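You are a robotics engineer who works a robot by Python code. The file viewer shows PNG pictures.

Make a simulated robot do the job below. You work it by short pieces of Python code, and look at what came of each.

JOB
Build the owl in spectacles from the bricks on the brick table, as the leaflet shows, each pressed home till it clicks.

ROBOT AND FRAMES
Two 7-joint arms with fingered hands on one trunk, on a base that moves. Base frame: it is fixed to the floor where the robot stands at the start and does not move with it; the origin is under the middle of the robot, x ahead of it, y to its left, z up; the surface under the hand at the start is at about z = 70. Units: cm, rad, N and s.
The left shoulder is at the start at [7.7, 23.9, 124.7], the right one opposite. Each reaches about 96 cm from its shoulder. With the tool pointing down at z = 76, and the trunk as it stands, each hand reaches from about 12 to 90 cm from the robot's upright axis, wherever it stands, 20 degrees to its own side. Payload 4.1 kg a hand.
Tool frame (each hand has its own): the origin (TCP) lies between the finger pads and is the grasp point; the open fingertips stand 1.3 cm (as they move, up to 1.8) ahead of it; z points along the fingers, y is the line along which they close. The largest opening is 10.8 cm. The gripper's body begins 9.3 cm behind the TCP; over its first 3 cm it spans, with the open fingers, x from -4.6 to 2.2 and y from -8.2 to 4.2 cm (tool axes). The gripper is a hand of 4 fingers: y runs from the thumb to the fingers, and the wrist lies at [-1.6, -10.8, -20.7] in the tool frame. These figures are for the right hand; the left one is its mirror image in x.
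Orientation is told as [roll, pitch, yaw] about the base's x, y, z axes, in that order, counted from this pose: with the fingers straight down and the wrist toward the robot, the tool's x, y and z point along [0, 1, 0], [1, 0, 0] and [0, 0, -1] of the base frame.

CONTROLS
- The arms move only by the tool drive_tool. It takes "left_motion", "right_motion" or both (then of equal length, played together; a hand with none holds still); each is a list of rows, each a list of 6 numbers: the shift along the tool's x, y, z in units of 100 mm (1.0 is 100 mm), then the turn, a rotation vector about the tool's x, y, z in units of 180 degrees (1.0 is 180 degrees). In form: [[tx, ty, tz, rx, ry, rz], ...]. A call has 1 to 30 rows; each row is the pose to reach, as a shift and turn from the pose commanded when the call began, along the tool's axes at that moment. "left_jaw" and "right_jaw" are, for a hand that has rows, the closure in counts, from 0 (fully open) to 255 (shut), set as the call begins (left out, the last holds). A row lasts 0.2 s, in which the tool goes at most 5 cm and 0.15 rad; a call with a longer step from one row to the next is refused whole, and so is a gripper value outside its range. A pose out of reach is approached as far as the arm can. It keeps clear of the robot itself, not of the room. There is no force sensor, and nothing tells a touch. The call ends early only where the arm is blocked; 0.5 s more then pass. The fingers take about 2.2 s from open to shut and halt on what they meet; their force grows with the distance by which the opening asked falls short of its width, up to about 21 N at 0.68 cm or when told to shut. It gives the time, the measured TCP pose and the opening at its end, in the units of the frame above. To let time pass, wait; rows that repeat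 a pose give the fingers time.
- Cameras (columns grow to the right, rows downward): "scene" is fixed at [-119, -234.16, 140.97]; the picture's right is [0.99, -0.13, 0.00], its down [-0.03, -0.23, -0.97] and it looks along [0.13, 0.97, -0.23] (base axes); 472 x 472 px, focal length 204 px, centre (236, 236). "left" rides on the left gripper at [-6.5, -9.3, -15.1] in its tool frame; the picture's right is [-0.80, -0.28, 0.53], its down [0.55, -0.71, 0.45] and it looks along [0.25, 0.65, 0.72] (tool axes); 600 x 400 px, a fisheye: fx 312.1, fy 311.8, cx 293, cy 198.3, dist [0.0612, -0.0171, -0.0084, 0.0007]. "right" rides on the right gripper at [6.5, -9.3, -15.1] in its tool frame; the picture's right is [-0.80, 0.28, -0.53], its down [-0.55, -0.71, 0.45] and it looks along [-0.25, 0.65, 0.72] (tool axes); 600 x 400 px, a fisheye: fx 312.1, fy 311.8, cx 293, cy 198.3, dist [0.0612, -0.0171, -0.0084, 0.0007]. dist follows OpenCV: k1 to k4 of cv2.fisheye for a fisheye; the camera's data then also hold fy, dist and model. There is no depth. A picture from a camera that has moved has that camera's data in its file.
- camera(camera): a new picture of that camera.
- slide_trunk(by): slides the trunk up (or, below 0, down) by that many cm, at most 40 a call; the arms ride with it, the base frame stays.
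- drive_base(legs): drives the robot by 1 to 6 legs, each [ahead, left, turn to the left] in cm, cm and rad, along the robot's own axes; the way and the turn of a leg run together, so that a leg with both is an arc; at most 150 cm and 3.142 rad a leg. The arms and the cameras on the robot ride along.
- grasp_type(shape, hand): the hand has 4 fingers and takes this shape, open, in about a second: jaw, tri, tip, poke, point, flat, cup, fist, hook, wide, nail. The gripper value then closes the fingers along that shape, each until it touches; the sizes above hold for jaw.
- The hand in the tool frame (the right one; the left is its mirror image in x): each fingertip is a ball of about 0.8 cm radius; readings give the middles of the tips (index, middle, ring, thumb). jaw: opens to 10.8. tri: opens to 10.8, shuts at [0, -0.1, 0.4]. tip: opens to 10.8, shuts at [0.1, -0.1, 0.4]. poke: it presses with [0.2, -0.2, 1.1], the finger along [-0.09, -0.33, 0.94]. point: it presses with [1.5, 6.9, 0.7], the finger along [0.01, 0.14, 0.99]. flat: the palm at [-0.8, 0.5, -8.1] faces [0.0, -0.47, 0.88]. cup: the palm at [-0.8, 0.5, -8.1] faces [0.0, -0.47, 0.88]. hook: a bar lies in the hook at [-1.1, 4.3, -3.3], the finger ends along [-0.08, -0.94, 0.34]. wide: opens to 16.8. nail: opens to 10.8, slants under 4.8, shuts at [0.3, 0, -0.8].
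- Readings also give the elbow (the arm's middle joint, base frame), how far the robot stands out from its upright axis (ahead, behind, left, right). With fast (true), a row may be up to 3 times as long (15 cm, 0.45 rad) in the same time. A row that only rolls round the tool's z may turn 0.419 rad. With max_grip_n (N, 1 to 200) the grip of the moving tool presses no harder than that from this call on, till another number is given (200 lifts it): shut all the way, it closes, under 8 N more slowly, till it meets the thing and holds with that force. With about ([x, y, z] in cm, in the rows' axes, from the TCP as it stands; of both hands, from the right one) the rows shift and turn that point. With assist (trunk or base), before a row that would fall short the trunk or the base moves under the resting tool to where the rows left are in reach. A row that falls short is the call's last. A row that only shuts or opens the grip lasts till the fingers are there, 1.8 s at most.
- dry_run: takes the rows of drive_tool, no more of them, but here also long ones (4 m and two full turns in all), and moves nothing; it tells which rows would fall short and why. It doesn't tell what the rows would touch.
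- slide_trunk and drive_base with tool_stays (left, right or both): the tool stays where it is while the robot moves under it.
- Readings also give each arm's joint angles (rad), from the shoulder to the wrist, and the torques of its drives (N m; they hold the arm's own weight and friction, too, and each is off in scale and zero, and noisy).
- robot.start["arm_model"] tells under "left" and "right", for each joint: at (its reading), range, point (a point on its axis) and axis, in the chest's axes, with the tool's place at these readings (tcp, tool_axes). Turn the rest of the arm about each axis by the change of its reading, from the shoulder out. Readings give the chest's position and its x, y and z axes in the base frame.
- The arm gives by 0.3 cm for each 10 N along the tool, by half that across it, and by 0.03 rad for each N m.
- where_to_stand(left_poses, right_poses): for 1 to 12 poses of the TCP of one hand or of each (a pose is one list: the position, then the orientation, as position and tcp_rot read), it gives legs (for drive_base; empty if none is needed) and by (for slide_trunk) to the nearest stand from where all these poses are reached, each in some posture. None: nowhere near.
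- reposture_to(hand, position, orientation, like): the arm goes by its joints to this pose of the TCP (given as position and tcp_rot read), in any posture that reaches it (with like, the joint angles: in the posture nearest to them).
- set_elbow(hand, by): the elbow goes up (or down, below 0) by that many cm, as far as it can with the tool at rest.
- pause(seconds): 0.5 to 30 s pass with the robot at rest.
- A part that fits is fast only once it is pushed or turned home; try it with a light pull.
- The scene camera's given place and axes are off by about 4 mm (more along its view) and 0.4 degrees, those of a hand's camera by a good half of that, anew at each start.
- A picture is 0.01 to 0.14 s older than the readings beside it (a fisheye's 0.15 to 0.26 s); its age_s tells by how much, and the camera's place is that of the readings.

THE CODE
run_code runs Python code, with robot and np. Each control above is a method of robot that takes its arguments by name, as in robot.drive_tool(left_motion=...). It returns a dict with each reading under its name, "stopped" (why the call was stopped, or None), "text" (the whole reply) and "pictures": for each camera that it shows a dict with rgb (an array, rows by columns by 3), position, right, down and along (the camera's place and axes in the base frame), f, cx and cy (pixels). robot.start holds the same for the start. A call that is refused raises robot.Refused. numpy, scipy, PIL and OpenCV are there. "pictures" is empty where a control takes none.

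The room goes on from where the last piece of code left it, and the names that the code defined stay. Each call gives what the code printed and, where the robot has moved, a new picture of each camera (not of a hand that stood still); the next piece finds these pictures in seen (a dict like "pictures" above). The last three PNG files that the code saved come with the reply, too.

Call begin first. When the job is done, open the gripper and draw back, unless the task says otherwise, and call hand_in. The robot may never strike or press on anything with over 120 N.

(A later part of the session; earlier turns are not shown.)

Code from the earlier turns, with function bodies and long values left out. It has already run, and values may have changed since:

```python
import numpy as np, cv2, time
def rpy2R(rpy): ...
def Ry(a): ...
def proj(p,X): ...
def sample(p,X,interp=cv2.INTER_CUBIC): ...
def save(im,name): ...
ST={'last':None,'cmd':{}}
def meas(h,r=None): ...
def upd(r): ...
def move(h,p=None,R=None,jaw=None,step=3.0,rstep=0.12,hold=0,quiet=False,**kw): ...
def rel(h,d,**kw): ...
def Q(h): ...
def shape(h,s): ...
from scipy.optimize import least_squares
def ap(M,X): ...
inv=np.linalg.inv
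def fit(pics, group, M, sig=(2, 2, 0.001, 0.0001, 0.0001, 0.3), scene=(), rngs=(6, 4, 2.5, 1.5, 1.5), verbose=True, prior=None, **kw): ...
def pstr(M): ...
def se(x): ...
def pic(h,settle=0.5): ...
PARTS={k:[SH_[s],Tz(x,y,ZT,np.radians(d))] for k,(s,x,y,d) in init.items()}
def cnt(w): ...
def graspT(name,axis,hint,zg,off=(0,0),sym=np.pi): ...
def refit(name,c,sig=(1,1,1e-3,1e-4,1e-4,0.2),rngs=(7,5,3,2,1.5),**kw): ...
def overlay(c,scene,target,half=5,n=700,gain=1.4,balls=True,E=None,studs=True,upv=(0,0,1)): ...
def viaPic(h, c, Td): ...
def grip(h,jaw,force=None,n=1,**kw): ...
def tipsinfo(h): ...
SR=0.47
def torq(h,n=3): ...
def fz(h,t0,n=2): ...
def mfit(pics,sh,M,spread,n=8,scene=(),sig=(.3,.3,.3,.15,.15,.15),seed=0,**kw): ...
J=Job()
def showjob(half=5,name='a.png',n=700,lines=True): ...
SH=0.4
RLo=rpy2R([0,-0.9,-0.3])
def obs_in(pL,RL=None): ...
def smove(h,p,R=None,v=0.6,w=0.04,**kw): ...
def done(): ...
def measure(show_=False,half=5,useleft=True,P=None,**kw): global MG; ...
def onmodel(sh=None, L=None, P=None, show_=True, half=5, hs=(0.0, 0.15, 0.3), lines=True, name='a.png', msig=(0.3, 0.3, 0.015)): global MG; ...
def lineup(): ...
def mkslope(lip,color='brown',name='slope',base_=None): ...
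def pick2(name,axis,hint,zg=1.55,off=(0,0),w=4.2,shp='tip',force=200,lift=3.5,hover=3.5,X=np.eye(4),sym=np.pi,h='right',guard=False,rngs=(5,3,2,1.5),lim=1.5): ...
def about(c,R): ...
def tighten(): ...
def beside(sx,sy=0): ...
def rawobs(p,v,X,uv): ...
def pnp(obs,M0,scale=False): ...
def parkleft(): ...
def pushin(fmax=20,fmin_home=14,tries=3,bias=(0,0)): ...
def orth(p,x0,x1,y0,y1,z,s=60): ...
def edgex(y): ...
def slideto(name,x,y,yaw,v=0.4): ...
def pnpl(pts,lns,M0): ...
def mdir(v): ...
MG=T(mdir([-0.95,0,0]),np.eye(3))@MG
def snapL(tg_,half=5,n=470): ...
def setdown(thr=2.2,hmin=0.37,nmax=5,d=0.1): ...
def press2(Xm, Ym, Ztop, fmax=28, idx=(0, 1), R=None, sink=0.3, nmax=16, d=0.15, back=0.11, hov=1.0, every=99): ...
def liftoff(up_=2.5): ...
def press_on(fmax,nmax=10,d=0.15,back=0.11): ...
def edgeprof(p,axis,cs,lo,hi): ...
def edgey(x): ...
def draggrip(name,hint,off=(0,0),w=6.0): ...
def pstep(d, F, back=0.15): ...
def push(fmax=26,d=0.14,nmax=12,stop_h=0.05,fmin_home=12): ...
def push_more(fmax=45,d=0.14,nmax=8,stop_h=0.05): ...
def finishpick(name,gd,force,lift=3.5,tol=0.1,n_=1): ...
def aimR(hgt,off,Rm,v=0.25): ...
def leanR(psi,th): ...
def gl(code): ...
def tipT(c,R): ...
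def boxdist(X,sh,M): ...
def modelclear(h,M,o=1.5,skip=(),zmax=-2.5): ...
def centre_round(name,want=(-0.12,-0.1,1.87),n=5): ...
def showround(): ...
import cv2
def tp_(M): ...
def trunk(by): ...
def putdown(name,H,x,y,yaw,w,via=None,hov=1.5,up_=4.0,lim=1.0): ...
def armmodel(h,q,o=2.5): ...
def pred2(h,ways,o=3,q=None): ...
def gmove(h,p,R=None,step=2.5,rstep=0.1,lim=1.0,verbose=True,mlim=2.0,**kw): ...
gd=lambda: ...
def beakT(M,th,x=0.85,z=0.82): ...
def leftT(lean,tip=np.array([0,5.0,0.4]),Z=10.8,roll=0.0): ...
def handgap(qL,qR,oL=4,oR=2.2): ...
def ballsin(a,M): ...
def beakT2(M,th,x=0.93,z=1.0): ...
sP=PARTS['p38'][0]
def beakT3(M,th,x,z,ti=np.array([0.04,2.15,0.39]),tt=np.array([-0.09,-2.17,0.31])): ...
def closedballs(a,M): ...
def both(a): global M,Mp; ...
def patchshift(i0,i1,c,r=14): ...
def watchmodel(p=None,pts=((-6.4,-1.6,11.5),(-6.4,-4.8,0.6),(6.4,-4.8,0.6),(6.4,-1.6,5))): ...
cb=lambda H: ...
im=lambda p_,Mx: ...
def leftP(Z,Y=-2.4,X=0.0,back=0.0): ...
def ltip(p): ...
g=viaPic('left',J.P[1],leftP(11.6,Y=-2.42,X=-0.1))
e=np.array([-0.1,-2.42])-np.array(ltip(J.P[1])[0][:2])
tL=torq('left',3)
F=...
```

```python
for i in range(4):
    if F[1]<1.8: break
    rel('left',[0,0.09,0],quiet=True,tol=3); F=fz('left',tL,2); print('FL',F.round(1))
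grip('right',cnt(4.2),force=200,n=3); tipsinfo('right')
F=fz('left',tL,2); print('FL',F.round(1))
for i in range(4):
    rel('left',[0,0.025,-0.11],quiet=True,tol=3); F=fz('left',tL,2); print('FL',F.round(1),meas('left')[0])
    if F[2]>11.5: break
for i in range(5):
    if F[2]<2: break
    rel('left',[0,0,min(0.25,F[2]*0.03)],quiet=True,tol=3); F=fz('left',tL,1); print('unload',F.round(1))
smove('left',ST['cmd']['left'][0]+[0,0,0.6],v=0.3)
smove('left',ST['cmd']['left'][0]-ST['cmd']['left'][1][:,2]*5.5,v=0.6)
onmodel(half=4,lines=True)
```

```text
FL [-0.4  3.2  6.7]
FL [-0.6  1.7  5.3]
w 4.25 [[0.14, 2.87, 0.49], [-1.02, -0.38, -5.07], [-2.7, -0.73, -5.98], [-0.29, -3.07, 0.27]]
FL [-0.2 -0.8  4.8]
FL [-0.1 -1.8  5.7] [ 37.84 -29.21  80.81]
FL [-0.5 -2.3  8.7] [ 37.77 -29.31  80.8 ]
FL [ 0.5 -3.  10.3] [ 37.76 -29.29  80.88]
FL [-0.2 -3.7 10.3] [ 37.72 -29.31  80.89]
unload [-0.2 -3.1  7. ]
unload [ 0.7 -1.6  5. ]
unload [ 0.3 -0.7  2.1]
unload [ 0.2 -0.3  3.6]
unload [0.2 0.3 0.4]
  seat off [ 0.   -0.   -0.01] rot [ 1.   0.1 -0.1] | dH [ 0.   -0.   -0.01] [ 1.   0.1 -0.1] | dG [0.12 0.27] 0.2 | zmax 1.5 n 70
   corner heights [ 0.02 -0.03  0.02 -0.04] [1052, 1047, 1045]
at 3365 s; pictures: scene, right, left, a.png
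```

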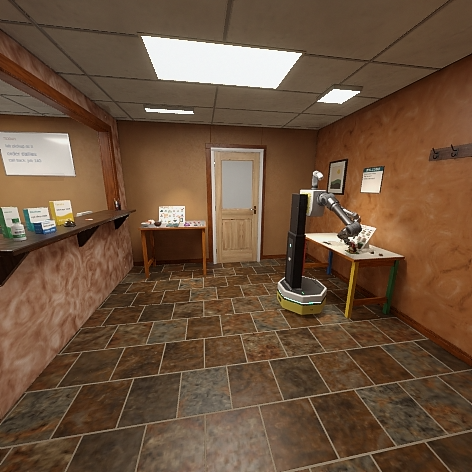

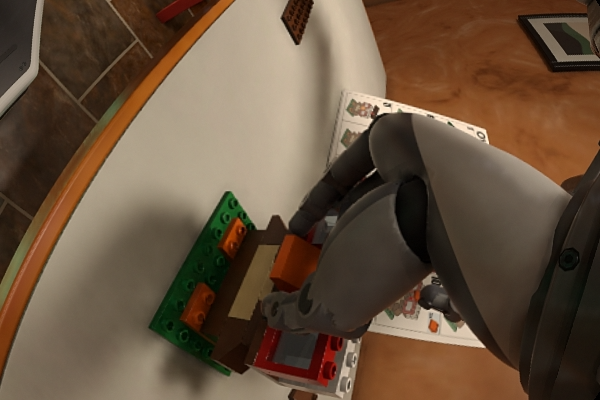

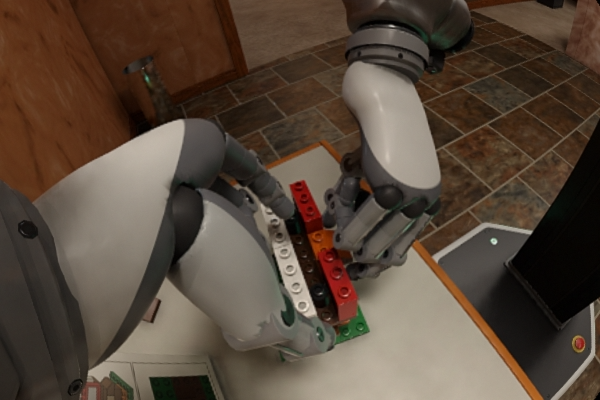

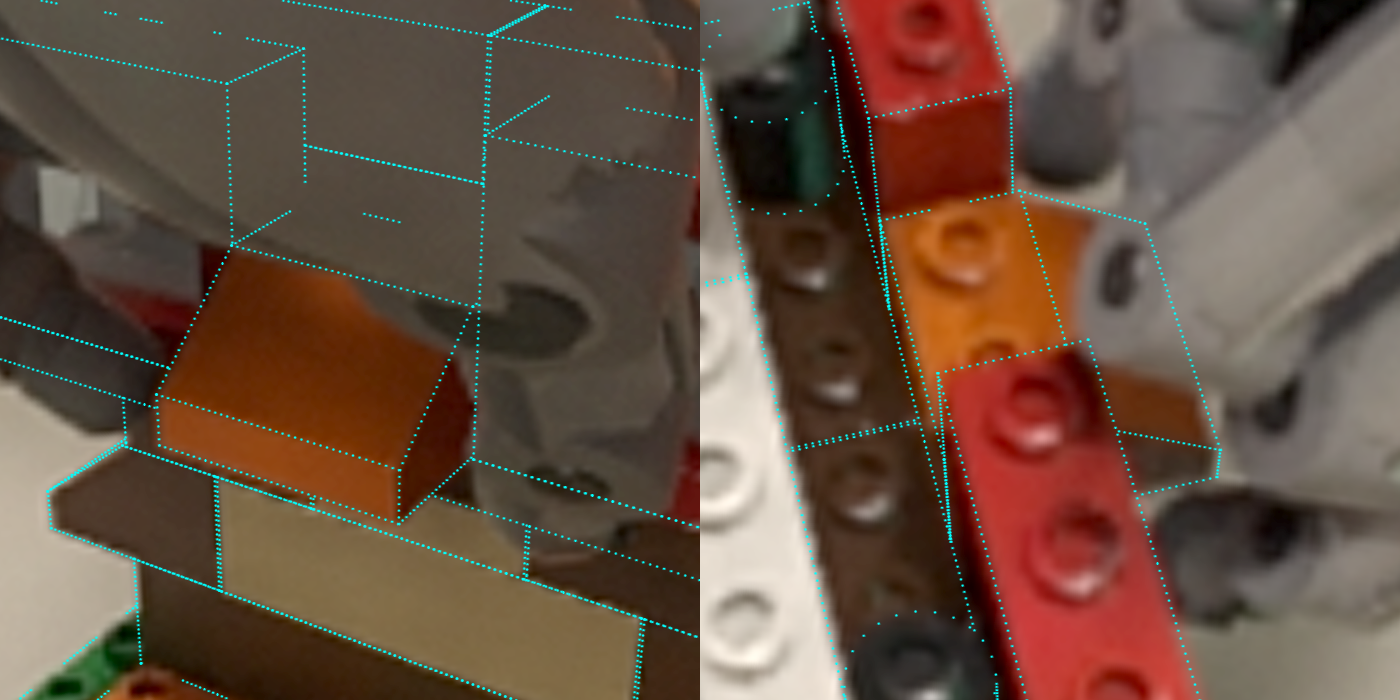

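```python
smove('right',ST['cmd']['right'][0]+mdir([0,-4.5,0.3]),v=0.6)
smove('left',ST['cmd']['left'][0]+[0,0,2.5],v=0.8)
gmove('left',[39,-16,90]); gmove('left',[34,0,91],[0,0,-0.9]); 
move('left',[25,27,90],[0,-0.3,0.0],quiet=True); print(Q('left'))
shape('left','fist')
gmove('right',[29,-40,84],rpy2R([0,0,1.2])@Ry(-0.3))
obs_in([37,-17.5,84]); obs_in([33,-19,81.5])
onmodel(half=7,lines=False)
```

```text
left [ 39.13 -16.04  89.89] [ 1.196  0.709 -1.445  1.716  2.056 -0.944 -0.637] [ 14.5  16.7  31.4 103.5  10.3]
left [33.82  0.1  90.96] [ 0.714  1.288 -1.442  2.405  0.405 -0.693  0.771] [ 22.5  23.4  46.6 104.9  25.1]
[-0.806  1.417 -0.244  2.133 -0.869 -0.449  2.087]
right [ 28.94 -40.06  83.83] [ 0.232  1.182 -1.229  2.349  0.068 -0.682  0.302] [25.  32.2 54.6 97.1  5.1]
left [ 36.92 -17.53  84.16] [ 0.016  0.463 -1.056  1.702 -1.581 -0.768  1.929] [-0.33, 19.47, 93.94] [18.  21.4 46.6 78.2]
left [ 32.89 -19.04  81.44] [-0.03   0.438 -1.115  1.644 -1.689 -0.833  2.002] [-2.69, 18.39, 93.9] [20.2 25.7 50.7 75.6]
  seat off [-0.01  0.01 -0.02] rot [-0.2 -0.2 -0. ] | dH [-0.01  0.01 -0.32] [-0.2 -0.2 -0. ] | dG [-0.03  0.02] -0.0 | zmax 1.8 n 134
   corner heights [-0.03 -0.02 -0.02 -0.01] [1784, 1792, 1793]
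at 3398 s; pictures: scene, right, left, a.png
```

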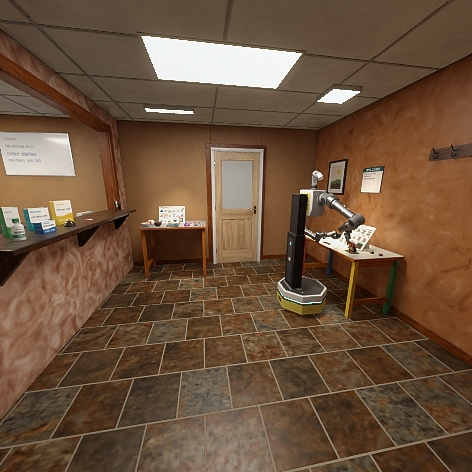

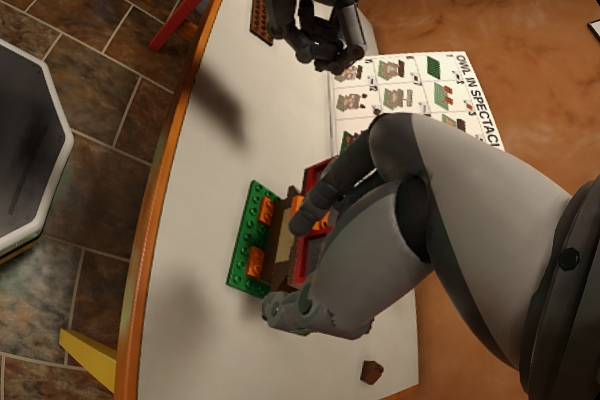

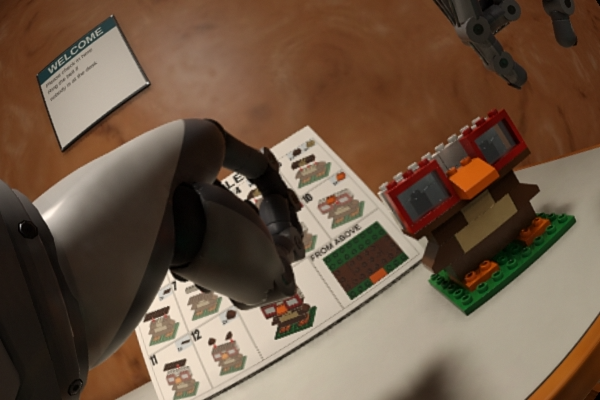

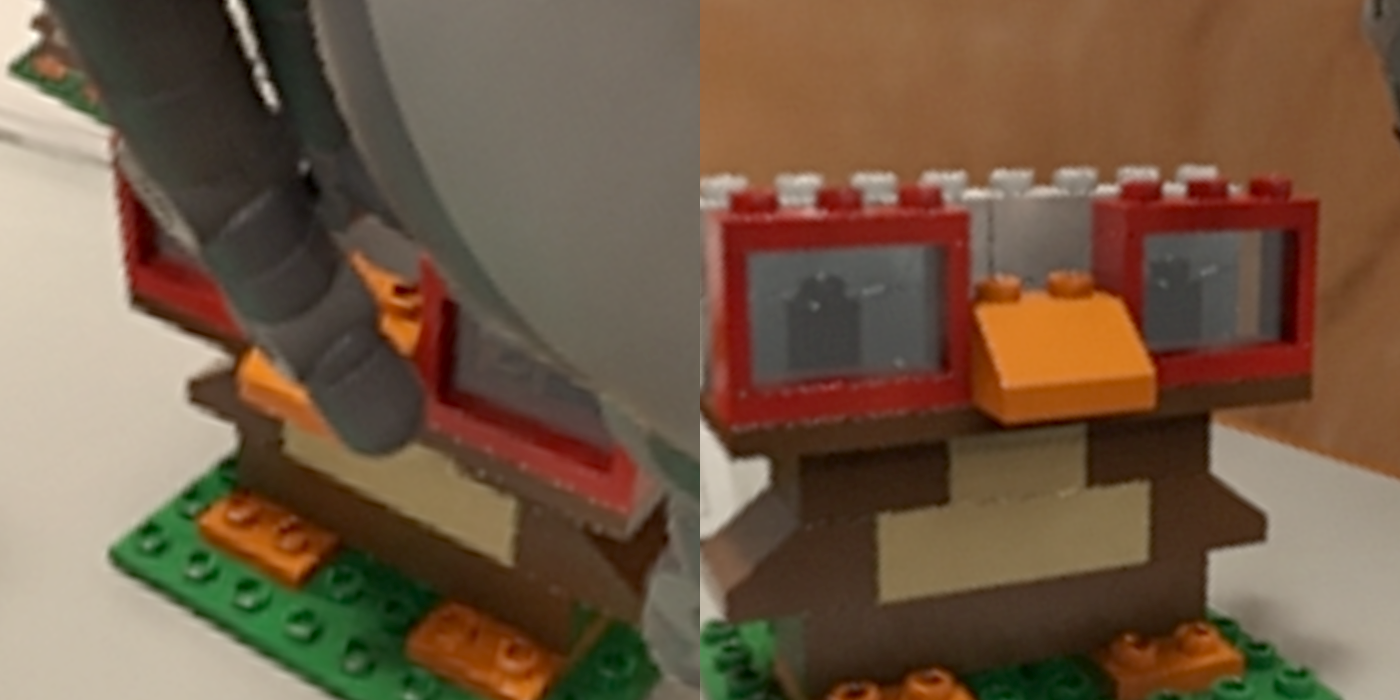

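```python
done()
move('left',[35,-12,85],RLo,quiet=True,step=2); parkleft()
gmove('right',[28,-30,87],[0,0,0.8]); gmove('right',[31,-8,84],[0,0,0.3])
shape('right','tri'); grip('right',cnt(6.0),force=200,n=2)
g=graspT('p38','y',0.1,1.36)
gmove('right',g[:3,3]+[0,0,4.5],g[:3,:3])
a=pic('right'); refit('p38',a,rngs=(8,5,3,2,1.5)); tipsinfo('right')
save(overlay(a,[tuple(PARTS['p38'])],PARTS['p38'][1][:3,3],8,900,gain=1.6),'a.png')
print(edgex(0),edgex(-5))
```

```text
left [-0.831  1.506 -0.257  2.147 -0.951 -0.499  2.231]
right [ 27.83 -29.95  86.64] [ 0.278  0.888 -1.155  2.461  0.185 -1.145  0.686] [25.9 29.1 53.3 96.1  7.4]
right [31.04 -7.94 83.75] [ 0.353  0.11  -1.267  1.941 -0.208 -1.613  1.075] [20.7 24.6 49.8 86.  17.4]
right [32.23  5.19 75.52] [ 0.878 -0.129 -1.752  1.398  0.202 -1.473  1.88 ] [15.2 24.4 48.1 88.4 16.9]
fit [32.743 5.086 70.000 | -0.0 -0.0 -82.77] n 205 med 0.14 sd [0.007 0.007 0.001 0.    0.    0.002]
w 5.96 [[0.93, 3.63, 0.43], [-0.97, 3.8, 0.42], [-2.73, -0.79, -5.9], [-0.37, -3.8, 0.32]]
23.656 23.821
at 3424 s; pictures: scene, right, left, a.png
```

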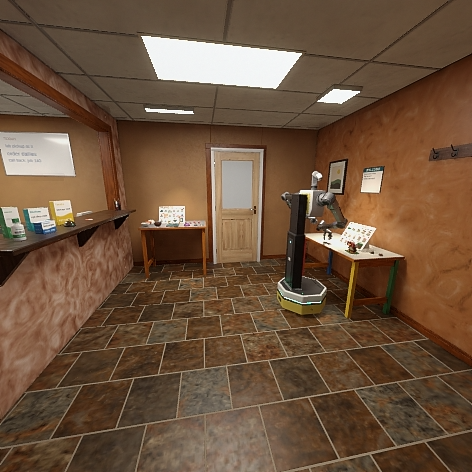

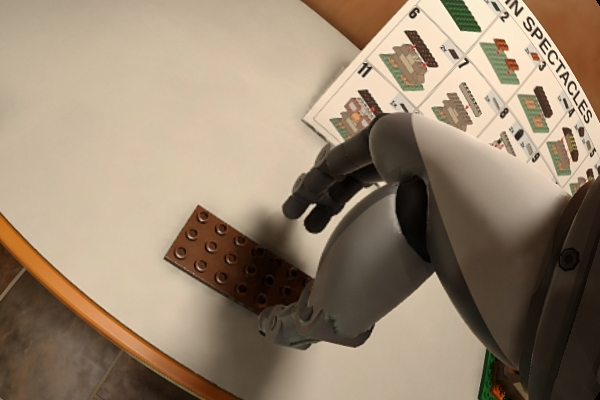

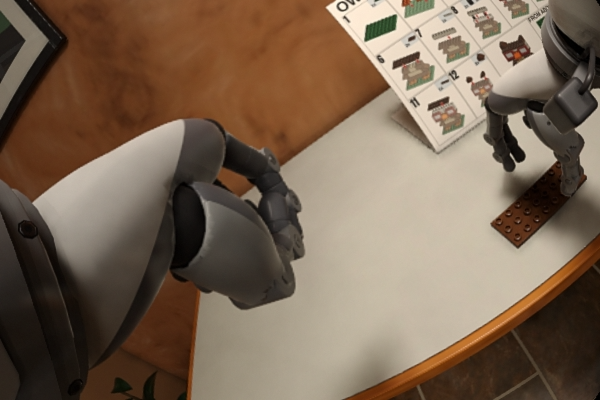

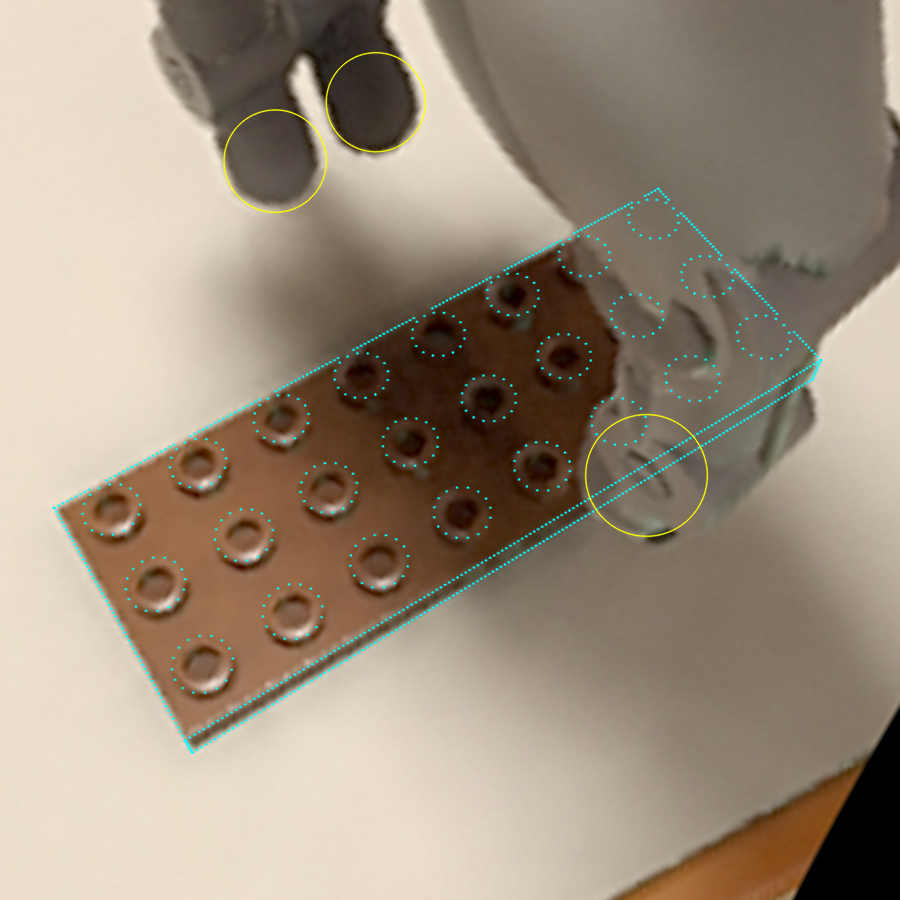

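```python
b=draggrip('p38',0.1,off=(0.8,0))
b=slideto('p38',33,1,np.radians(-40))
b=slideto('p38',32,-4,np.radians(1.9))
print(Q('right'))
save(overlay(b,[tuple(PARTS['p38'])],PARTS['p38'][1][:3,3],9,900,gain=1.6),'a.png')
```

```text
fit [32.750 5.055 70.000 | -0.0 -0.0 -82.80] n 194 med 0.16 sd [0.007 0.007 0.001 0.    0.    0.002]
touch 0.20:71.60/0.1 0.10:71.42/-0.1 0.00:71.46/0.5 -0.10:71.48/0.3 -0.20:71.24/3.0
w 4.31 [[1.03, 2.73, 0.4], [-0.88, 2.76, 0.32], [-2.74, -0.66, -6.27], [-0.19, -3.02, 0.29]]
fit [32.801 5.104 70.000 | -0.0 -0.0 -82.19] n 170 med 0.17 sd [0.009 0.006 0.001 0.    0.    0.002]
fit [32.961 1.400 70.000 | -0.0 -0.0 -48.03] n 184 med 0.14 sd [0.006 0.006 0.001 0.    0.    0.002]
w 4.08 [[0.9, 2.66, 0.45], [-0.9, 2.64, 0.37], [-2.68, -0.6, -6.76], [-0.17, -2.94, 0.23]]
fit [32.145 -3.629 70.000 | -0.0 -0.0 -2.79] n 197 med 0.09 sd [0.006 0.006 0.001 0.    0.    0.002]
w 4.01 [[0.97, 2.73, 0.35], [-0.9, 2.61, 0.46], [-2.68, -0.6, -6.76], [-0.2, -2.8, 0.27]]
[ 1.257  0.168 -2.199  1.407  0.222 -0.044  1.052]
at 3448 s; pictures: scene, right, a.png
```

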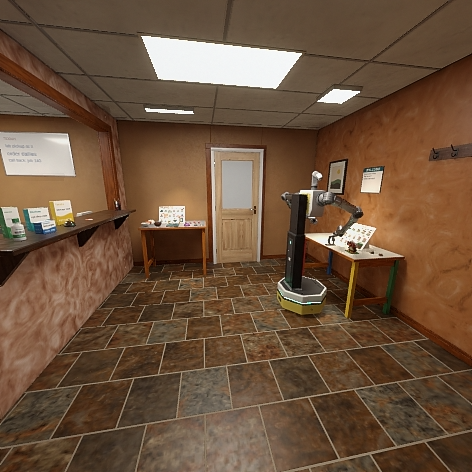

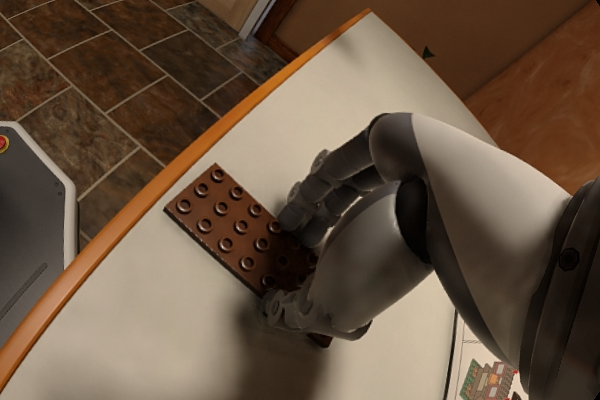

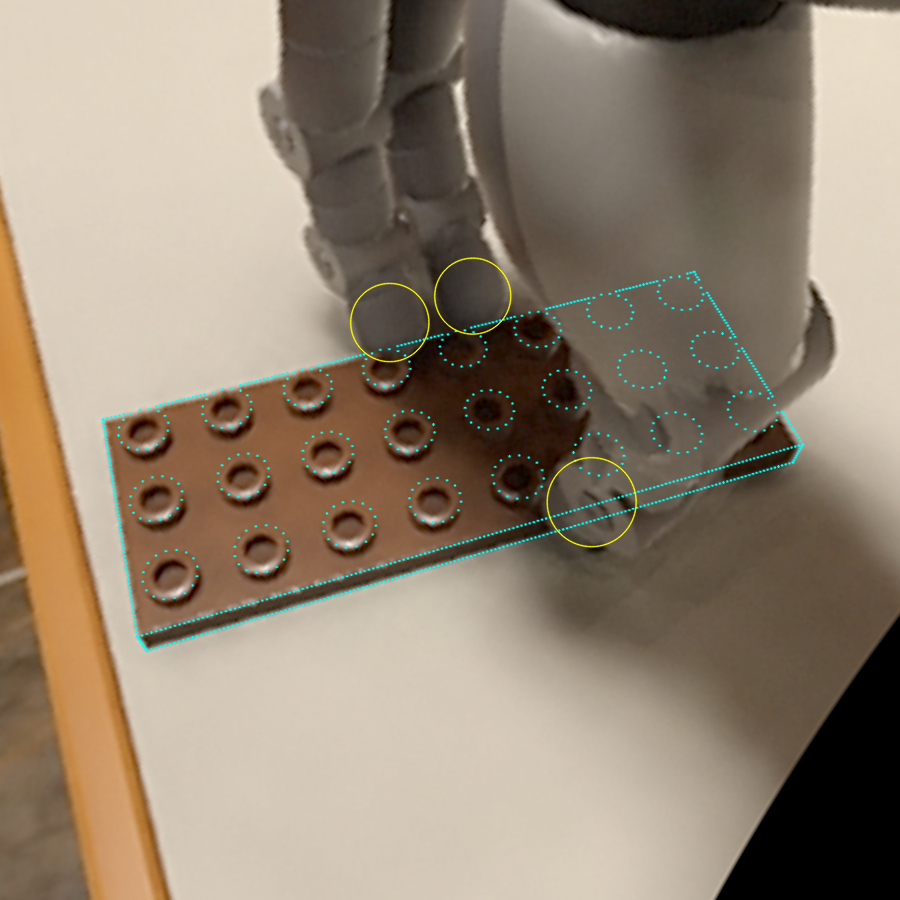

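```python
grip('right',cnt(6.0),force=200,n=3); smove('right',ST['cmd']['right'][0]+[0,0,3.0],v=0.7)
r=upd(robot.set_elbow(hand='right',by=-12)); print(r['stopped'],Q('right'),r['right_elbow'],meas('right')[0],ST['cmd']['right'][0],armmodel('right',Q('right')))
g=graspT('p38','y',1.55,1.36,off=(1.2,0)); gmove('right',g[:3,3]+[0,0,2.5],g[:3,:3])
b=draggrip('p38',1.55,off=(1.2,0))
b=slideto('p38',28.5,-4,np.radians(1.9))
b=slideto('p38',edgex(-4)+2.2,-4,np.radians(1.9),v=0.3)
print(Q('right'))
im_=overlay(b,[tuple(PARTS['p38'])],PARTS['p38'][1][:3,3],8,900,gain=1.6); save(im_,'a.png')
```

```text
None [ 0.918  0.288 -1.597  1.627  0.97  -0.649 -0.12 ] [29.43, -46.19, 106.39] [33.13 -3.81 74.17] [33.22039821 -3.82332003 74.51245437] 14.273793994856565
right [33.15 -3.53 73.72] [ 0.792  0.283 -1.522  1.637  0.717 -0.716  0.112] [16.  22.5 47.  89.9 12.8]
fit [32.208 -3.702 70.000 | -0.0 -0.0 -2.76] n 232 med 0.11 sd [0.006 0.005 0.001 0.    0.    0.001]
touch 0.20:71.46/0.4 0.10:71.30/0.9 0.00:71.30/1.0 -0.10:71.39/3.9
w 4.17 [[0.92, 2.67, 0.41], [-0.87, 2.68, 0.33], [-2.69, -0.72, -6.59], [-0.35, -3.14, 0.34]]
fit [32.131 -3.891 70.000 | -0.0 -0.0 -2.38] n 188 med 0.09 sd [0.005 0.006 0.001 0.    0.    0.002]
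fit [29.035 -3.968 70.000 | -0.0 -0.0 0.92] n 183 med 0.11 sd [0.009 0.008 0.001 0.    0.    0.002]
w 3.94 [[0.96, 2.47, 0.36], [-0.95, 2.47, 0.44], [-2.74, -0.45, -6.78], [-0.18, -2.85, 0.27]]
fit [26.001 -3.955 70.000 | -0.0 -0.0 1.67] n 171 med 0.11 sd [0.01  0.009 0.001 0.    0.    0.002]
w 3.94 [[0.96, 2.47, 0.36], [-0.95, 2.47, 0.44], [-2.74, -0.45, -6.78], [-0.18, -2.85, 0.27]]
[ 0.703  0.276 -1.578  1.7    0.602 -0.742  0.113]
at 3471 s; pictures: scene, right, a.png
```

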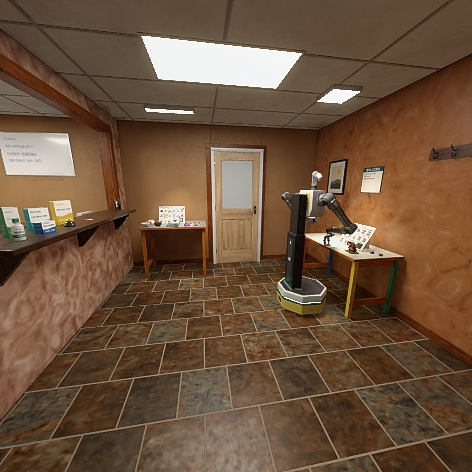

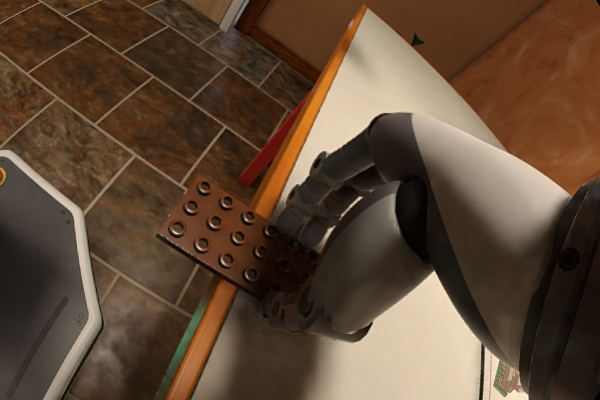

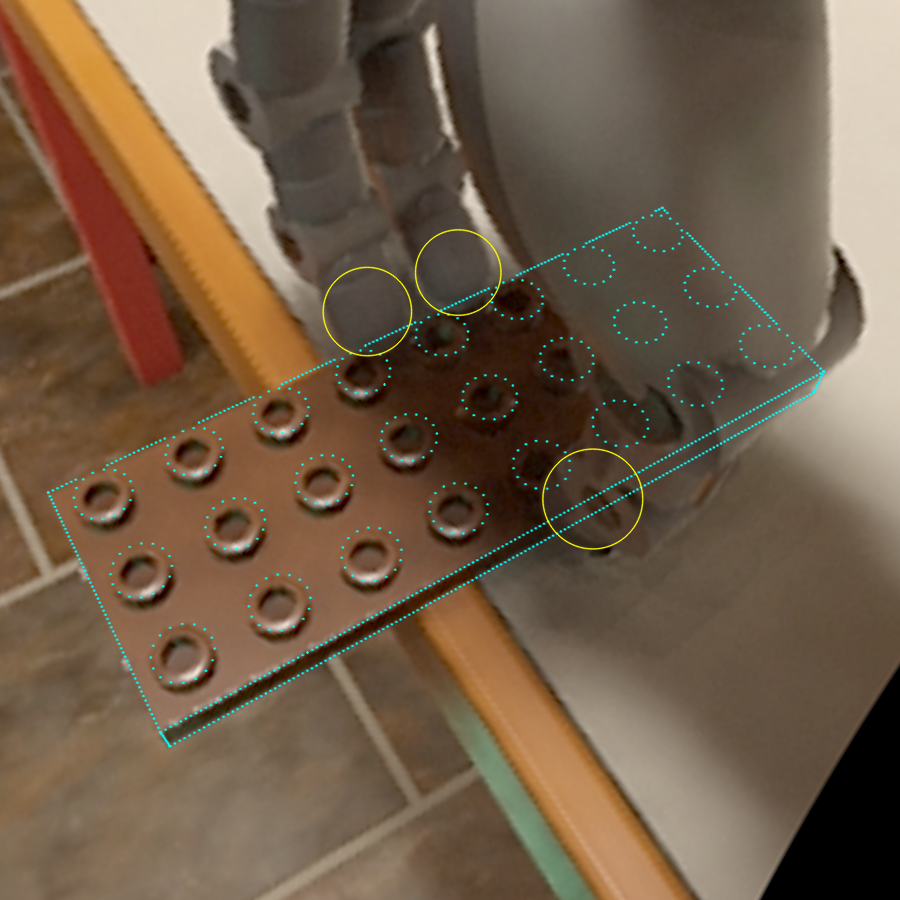

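```python
grip('right',cnt(6.0),force=200,n=3); rel('right',[0,0,0.5],quiet=True)
a=pic('right'); refit('p38',a,rngs=(4,3,2,1.5)); tipsinfo('right')
gd=lambda: graspT('p38','y',1.55,0.76,off=(-4.3,0))
g=viaPic('right',a,gd()); smove('right',g[:3,3]+[0,0,1.0],g[:3,:3],v=0.5)
a=pic('right'); refit('p38',a,rngs=(4,3,2,1.5)); g=viaPic('right',a,gd())
t0=torq('right',2); smove('right',g[:3,3],g[:3,:3],v=0.3); print('F',fz('right',t0,2).round(1))
a=pic('right'); refit('p38',a,rngs=(4,3,2,1.5)); print(ap(inv(PARTS['p38'][1])@a['T'],np.array(ST['last']['right_fingertips']))[[0,1,3]].round(2))
save(overlay(a,[tuple(PARTS['p38'])],ap(PARTS['p38'][1],[-3,0,0]),6,900,gain=1.6),'a.png')
```

```text
fit [25.930 -3.919 70.000 | -0.0 -0.0 1.68] n 202 med 0.10 sd [0.011 0.006 0.001 0.    0.    0.002]
w 6.04 [[0.82, 3.85, 0.35], [-0.88, 3.79, 0.41], [-2.78, -0.7, -5.99], [-0.42, -3.78, 0.32]]
fit [25.863 -4.024 70.000 | -0.0 -0.0 1.70] n 118 med 0.11 sd [0.012 0.008 0.001 0.    0.    0.002]
F [0.2 0.3 0. ]
fit [25.837 -3.939 70.000 | -0.0 -0.0 1.69] n 127 med 0.07 sd [0.01  0.01  0.001 0.    0.    0.002]
[[-5.08  3.85  0.39]
 [-3.38  3.79  0.33]
 [-3.85 -3.78  0.4 ]]
at 3480 s; pictures: scene, right, a.png
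```

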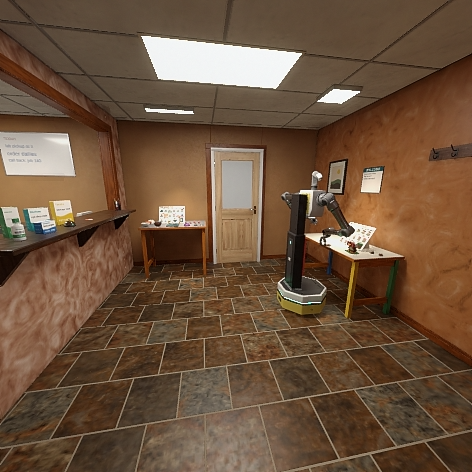

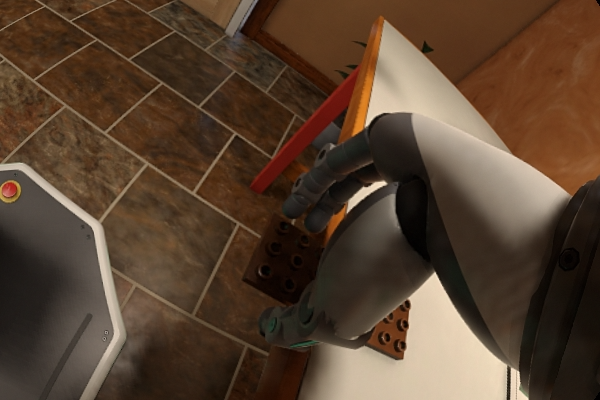

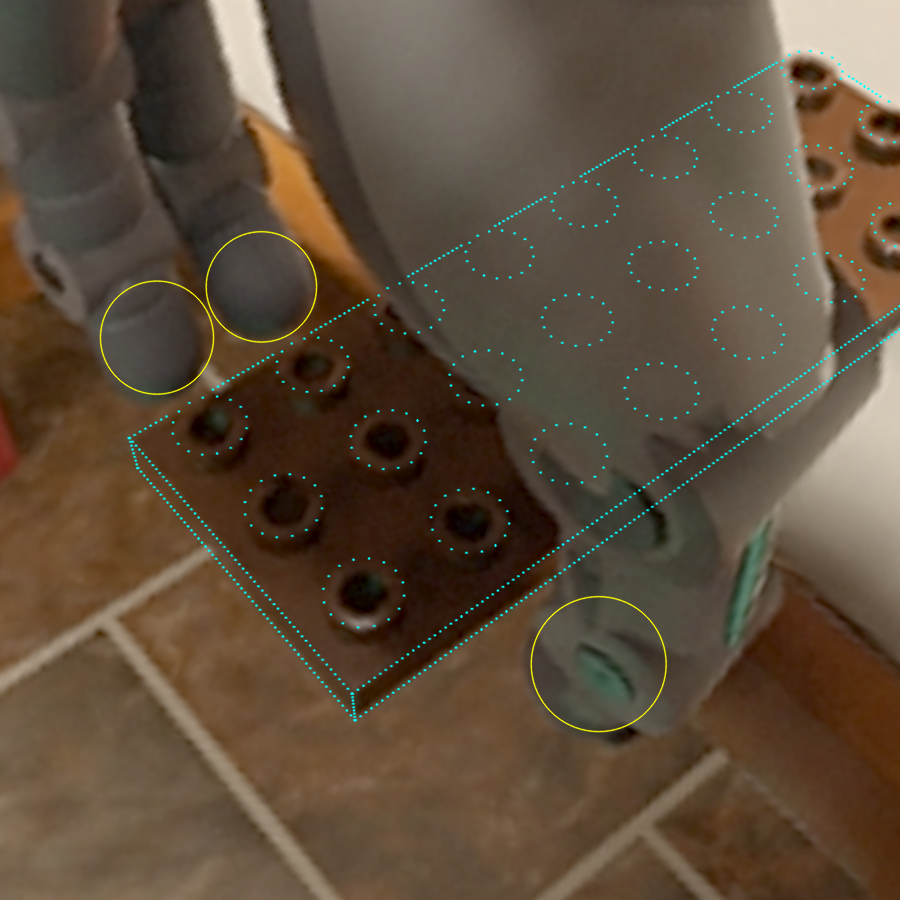

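```python
H=inv(a['T'])@PARTS['p38'][1]
grip('right',255,force=3,n=3); tipsinfo('right'); grip('right',255,force=8,n=3); tipsinfo('right')
smove('right',ST['cmd']['right'][0]+[0,0,1.3],v=0.3)
a=pic('right'); M=mfit([a],sP,a['T']@H,spread=(.08,.08,.05,.02,.02,.02),n=6,sig=(.15,.15,.1,.05,.05,.05)); H=inv(a['T'])@M
print(ap(inv(H),np.array(ST['last']['right_fingertips']))[[0,1,3]].round(2))
upd(robot.pause(seconds=5)); a2=pic('right'); M2=fit(a2,sP,M,sig=(.15,.15,.1,.05,.05,.05),rngs=(4,3,2,1.5))
save(overlay(a2,[(sP,M2)],ap(M2,[-1,0,0]),8,900,gain=1.6),'a.png')
```

```text
w 4.53 [[1.02, 2.93, 0.44], [-0.89, 2.89, 0.33], [-2.7, -0.73, -6.52], [-0.3, -3.22, 0.31]]
w 4.38 [[1.05, 2.75, 0.32], [-0.89, 2.89, 0.33], [-2.7, -0.49, -6.96], [-0.32, -3.05, 0.34]]
fit [25.782 -3.805 71.093 | -1.1 1.7 2.33] n 100 med 0.07 sd [0.039 0.076 0.092 0.018 0.019 0.007]
[[-5.12  2.84  0.47]
 [-3.33  2.91  0.51]
 [-3.99 -3.02  0.35]]
fit [25.853 -3.657 71.126 | 0.6 -0.5 2.65] n 108 med 0.12 sd [0.032 0.055 0.09  0.017 0.015 0.006]
at 3490 s; pictures: scene, right, a.png
```

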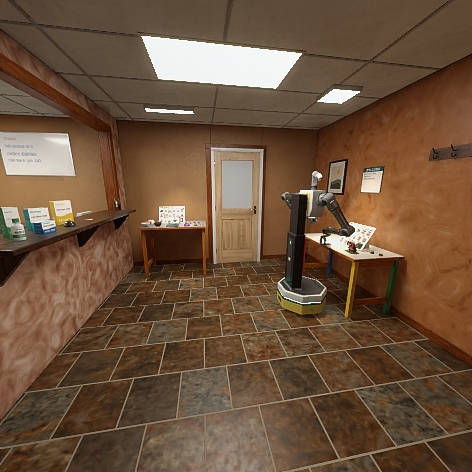

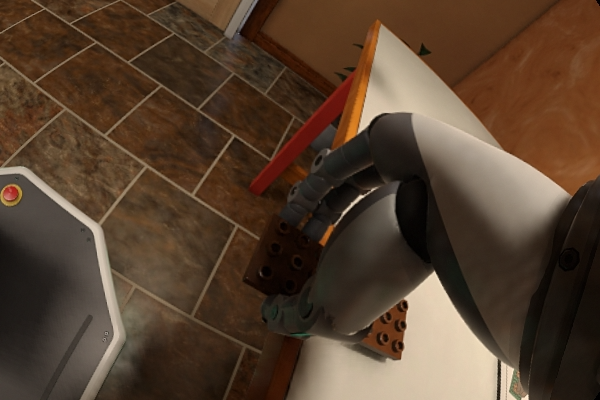

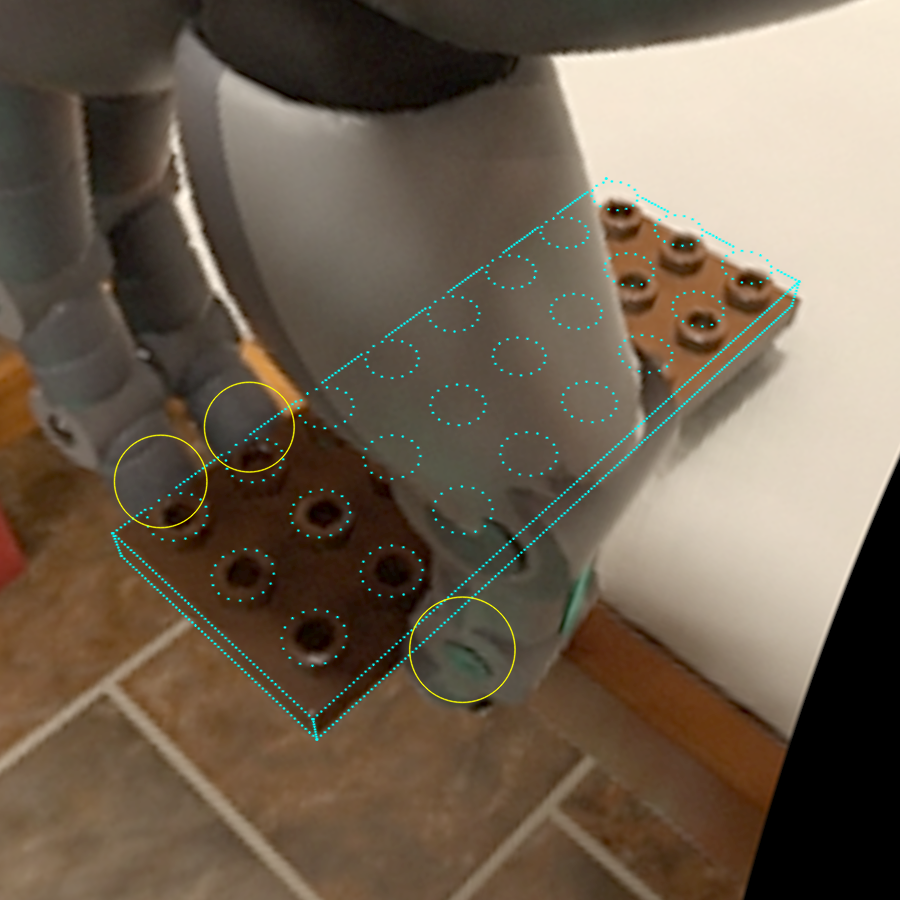

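```python
print('far end shift over 5 s',patchshift(a['rgb'],a2['rgb'],(393,330)),patchshift(a['rgb'],a2['rgb'],(268,270)))
smove('right',ST['cmd']['right'][0]+[0,0,0.7],v=0.3); smove('right',[32,-6,ST['cmd']['right'][0][2]],v=0.6)
a3=pic('right'); upd(robot.pause(seconds=8)); a4=pic('right')
print('far end shift over 8 s',patchshift(a3['rgb'],a4['rgb'],(393,330)),patchshift(a3['rgb'],a4['rgb'],(268,270)))
M=mfit([a4],sP,a4['T']@H,spread=(.06,.06,.05,.02,.02,.01),n=8,sig=(.15,.15,.1,.05,.05,.05)); H=inv(a4['T'])@M
print(ap(inv(H),np.array(ST['last']['right_fingertips']))[[0,1,3]].round(2))
save(overlay(a4,[(sP,M)],ap(M,[-1,0,0]),8,900,gain=1.6),'a.png')
```

```text
far end shift over 5 s [0.79006267 0.87922585] [0.01120218 0.1494524 ]
far end shift over 8 s [-1.910265   -0.07394873] [ 0.49347705 -0.44142407]
fit [36.516 -5.533 72.015 | 0.5 -2.2 2.57] n 82 med 0.08 sd [0.026 0.054 0.092 0.015 0.014 0.006]
[[-5.3   2.77  0.6 ]
 [-3.59  2.69  0.54]
 [-4.24 -3.19  0.7 ]]
at 3504 s; pictures: scene, right, a.png
```

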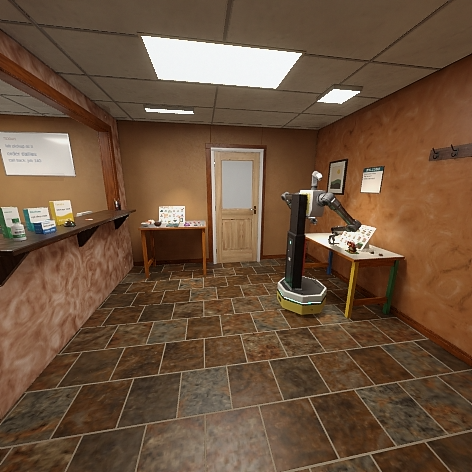

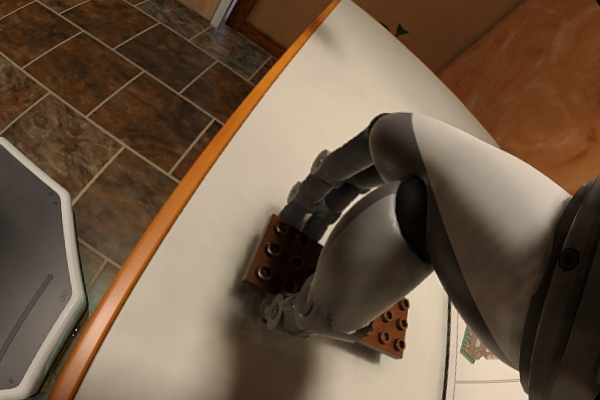

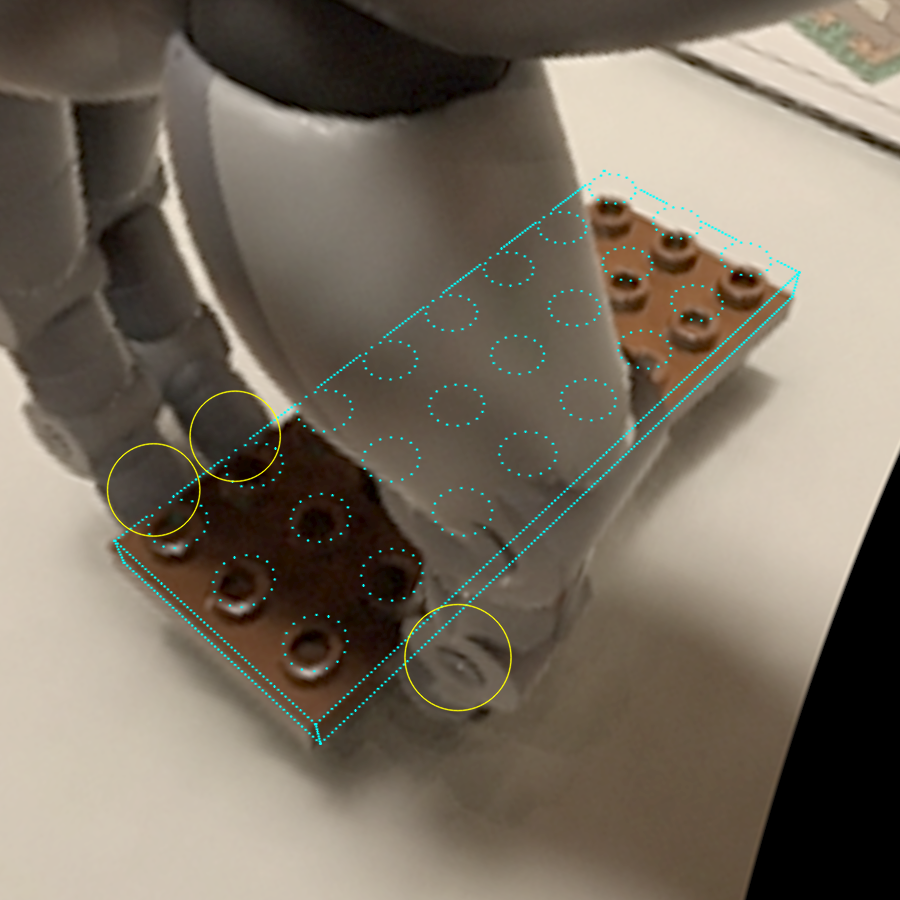

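```python
prev=a4
for i in range(4):
    upd(robot.pause(seconds=4.5)); p_=pic('right'); print(patchshift(a4['rgb'],p_['rgb'],(393,330)).round(2),patchshift(a4['rgb'],p_['rgb'],(268,268)).round(2),ST['last']['right_fingertips'])
print(sP.studs[:4],SH,SR)
save(cv2.resize(p_['rgb'][200:370,230:420],None,fx=6,fy=6,interpolation=cv2.INTER_CUBIC),'a.png')
```

```text
[ 0. -0.] [-0.02  0.03] [[0.84, 2.89, 0.45], [-0.87, 2.84, 0.44], [-2.71, -0.38, -7.14], [-0.32, -3.05, 0.34]]
[-1.43  0.19] [ 0.26 -0.37] [[0.84, 2.89, 0.45], [-0.87, 2.84, 0.44], [-2.71, -0.38, -7.14], [-0.32, -3.05, 0.34]]
[-1.67  0.18] [ 0.3  -0.41] [[0.84, 2.89, 0.45], [-0.87, 2.84, 0.44], [-2.71, -0.38, -7.14], [-0.32, -3.05, 0.34]]
[-2.92 -0.17] [ 0.52 -0.63] [[1.02, 2.84, 0.39], [-0.87, 2.84, 0.44], [-2.71, -0.38, -7.14], [-0.32, -3.05, 0.34]]
[[-5.6  -1.6   0.64]
 [-5.6   0.    0.64]
 [-5.6   1.6   0.64]
 [-4.   -1.6   0.64]] 0.4 0.47
at 3524 s; pictures: scene, a.png
```

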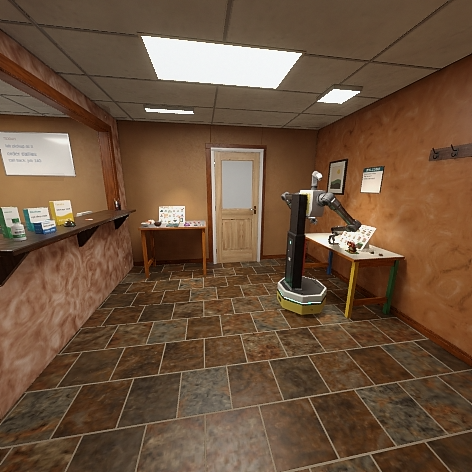

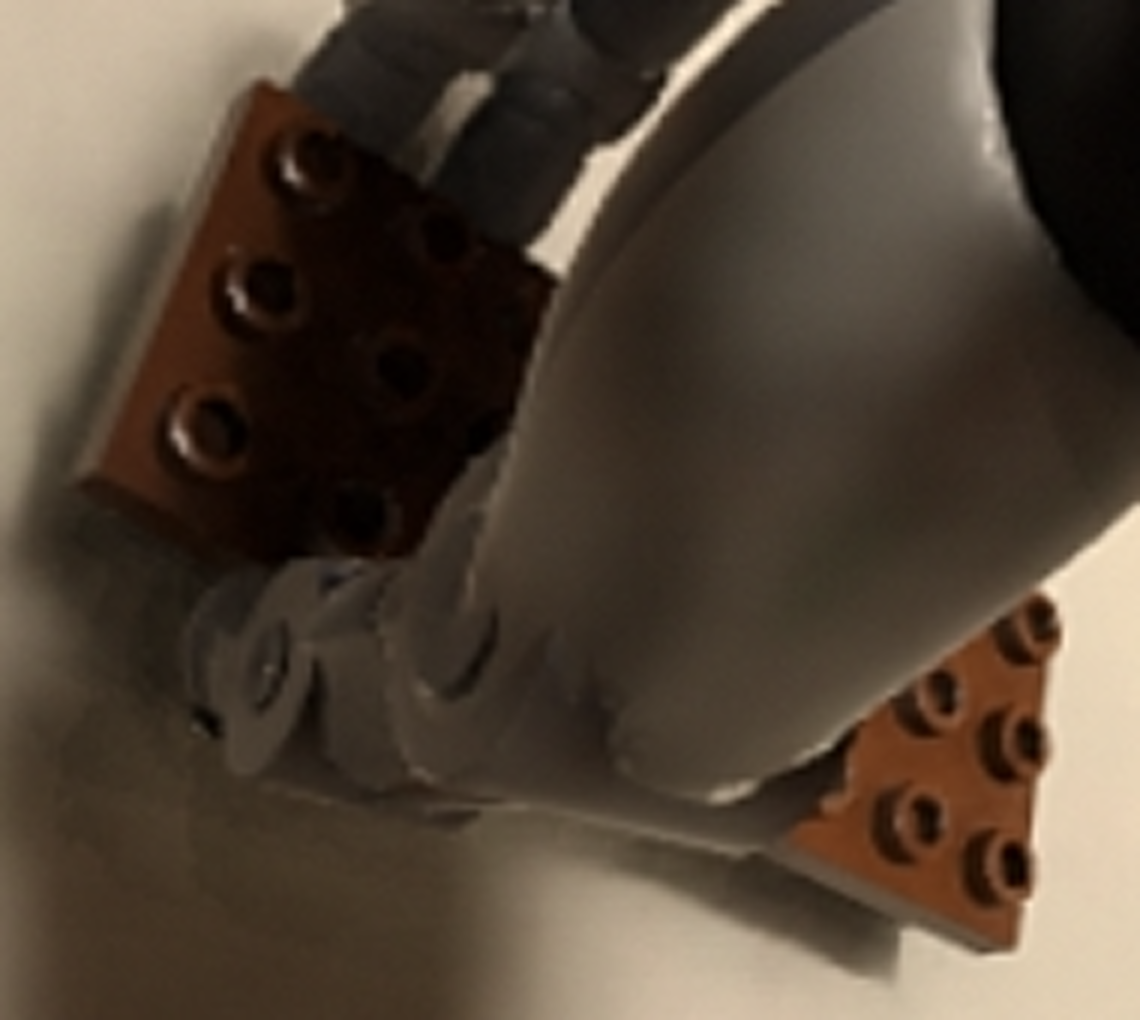

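```python
def studfit(p,sh,M,idx,it=3,rad=0.45,verbose=True):
    S=sh.studs[idx]+[0,0,SH]
    for k in range(it):
        obs=[]
        for s_ in S:
            u=np.linspace(-rad,rad,25); G=np.stack(np.meshgrid(u,u),-1).reshape(-1,2); X=np.c_[G+s_[:2],np.full(len(G),s_[2])]
            I=sample(p,ap(M,X).reshape(25,25,3)).astype(float).sum(2).ravel(); m=np.linalg.norm(G,axis=1)<rad
            w=np.maximum(np.percentile(I[m],45)-I,0)*m; c=(G*w[:,None]).sum(0)/max(w.sum(),1e-6)
            obs.append((s_,np.ravel(proj(p,ap(M,np.r_[s_[:2]+c,s_[2]][None])))))
        f=lambda x: np.concatenate([np.ravel(proj(p,ap(M@se(x),X[None])))-uv for X,uv in obs])
        r=least_squares(f,np.zeros(6),loss='soft_l1',f_scale=0.4); M=M@se(r.x)
    if verbose: print('stud fit',pstr(M),'rms',np.sqrt((r.fun**2).mean()).round(2))
    return M
pts=[((310,160),(-5.6,1.6)),((268,288),(-5.6,0)),((215,430),(-5.6,-1.6)),((445,240),(-4,1.6)),((405,370),(-4,0)),((362,515),(-4,-1.6)),((1040,620),(5.6,1.6)),((1027,742),(5.6,0)),((1014,868),(5.6,-1.6)),((940,692),(4,0)),((922,820),(4,-1.6))]
M=pnp([(p_,[X[0],X[1],1.04],(np.array(uv)+0.5)/6-0.5+[230,200]) for uv,X in pts],M); print(pstr(M))
IDX=[int(np.argmin(np.linalg.norm(sP.studs[:,:2]-X,axis=1))) for uv,X in pts]
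M=studfit(p_,sP,M,IDX,rad=0.38)
M2=fit(p_,sP,M,sig=(.1,.1,.1,.03,.03,.03),rngs=(2,1.5,1.5))
H=inv(p_['T'])@M; print(ap(inv(H),np.array(ST['last']['right_fingertips']))[[0,1,3]].round(2))
save(overlay(p_,[(sP,M)],ap(M,[-1,0,0]),8,900,gain=1.6),'a.png')
```

```text
res [ 1.1 -0.3  0.1  0.   0.2  0.3 -0.5  0.  -0.5  0.1 -0.7 -0.2 -0.5  0.3
 -0.1 -0.3 -0.1 -0.4  0.4  0.1  0.7  0.3] []
[36.189 -5.733 71.919 | -0.6 2.4 3.03]
stud fit [36.206 -5.690 71.947 | 0.3 2.7 3.10] rms 0.57
fit [36.246 -5.707 71.910 | -0.6 1.8 2.32] n 41 med 0.06 sd [0.032 0.069 0.086 0.012 0.016 0.006]
[[-5.18  2.91  0.28]
 [-3.29  2.86  0.32]
 [-4.   -3.01  0.4 ]]
at 3524 s; pictures: a.png
```

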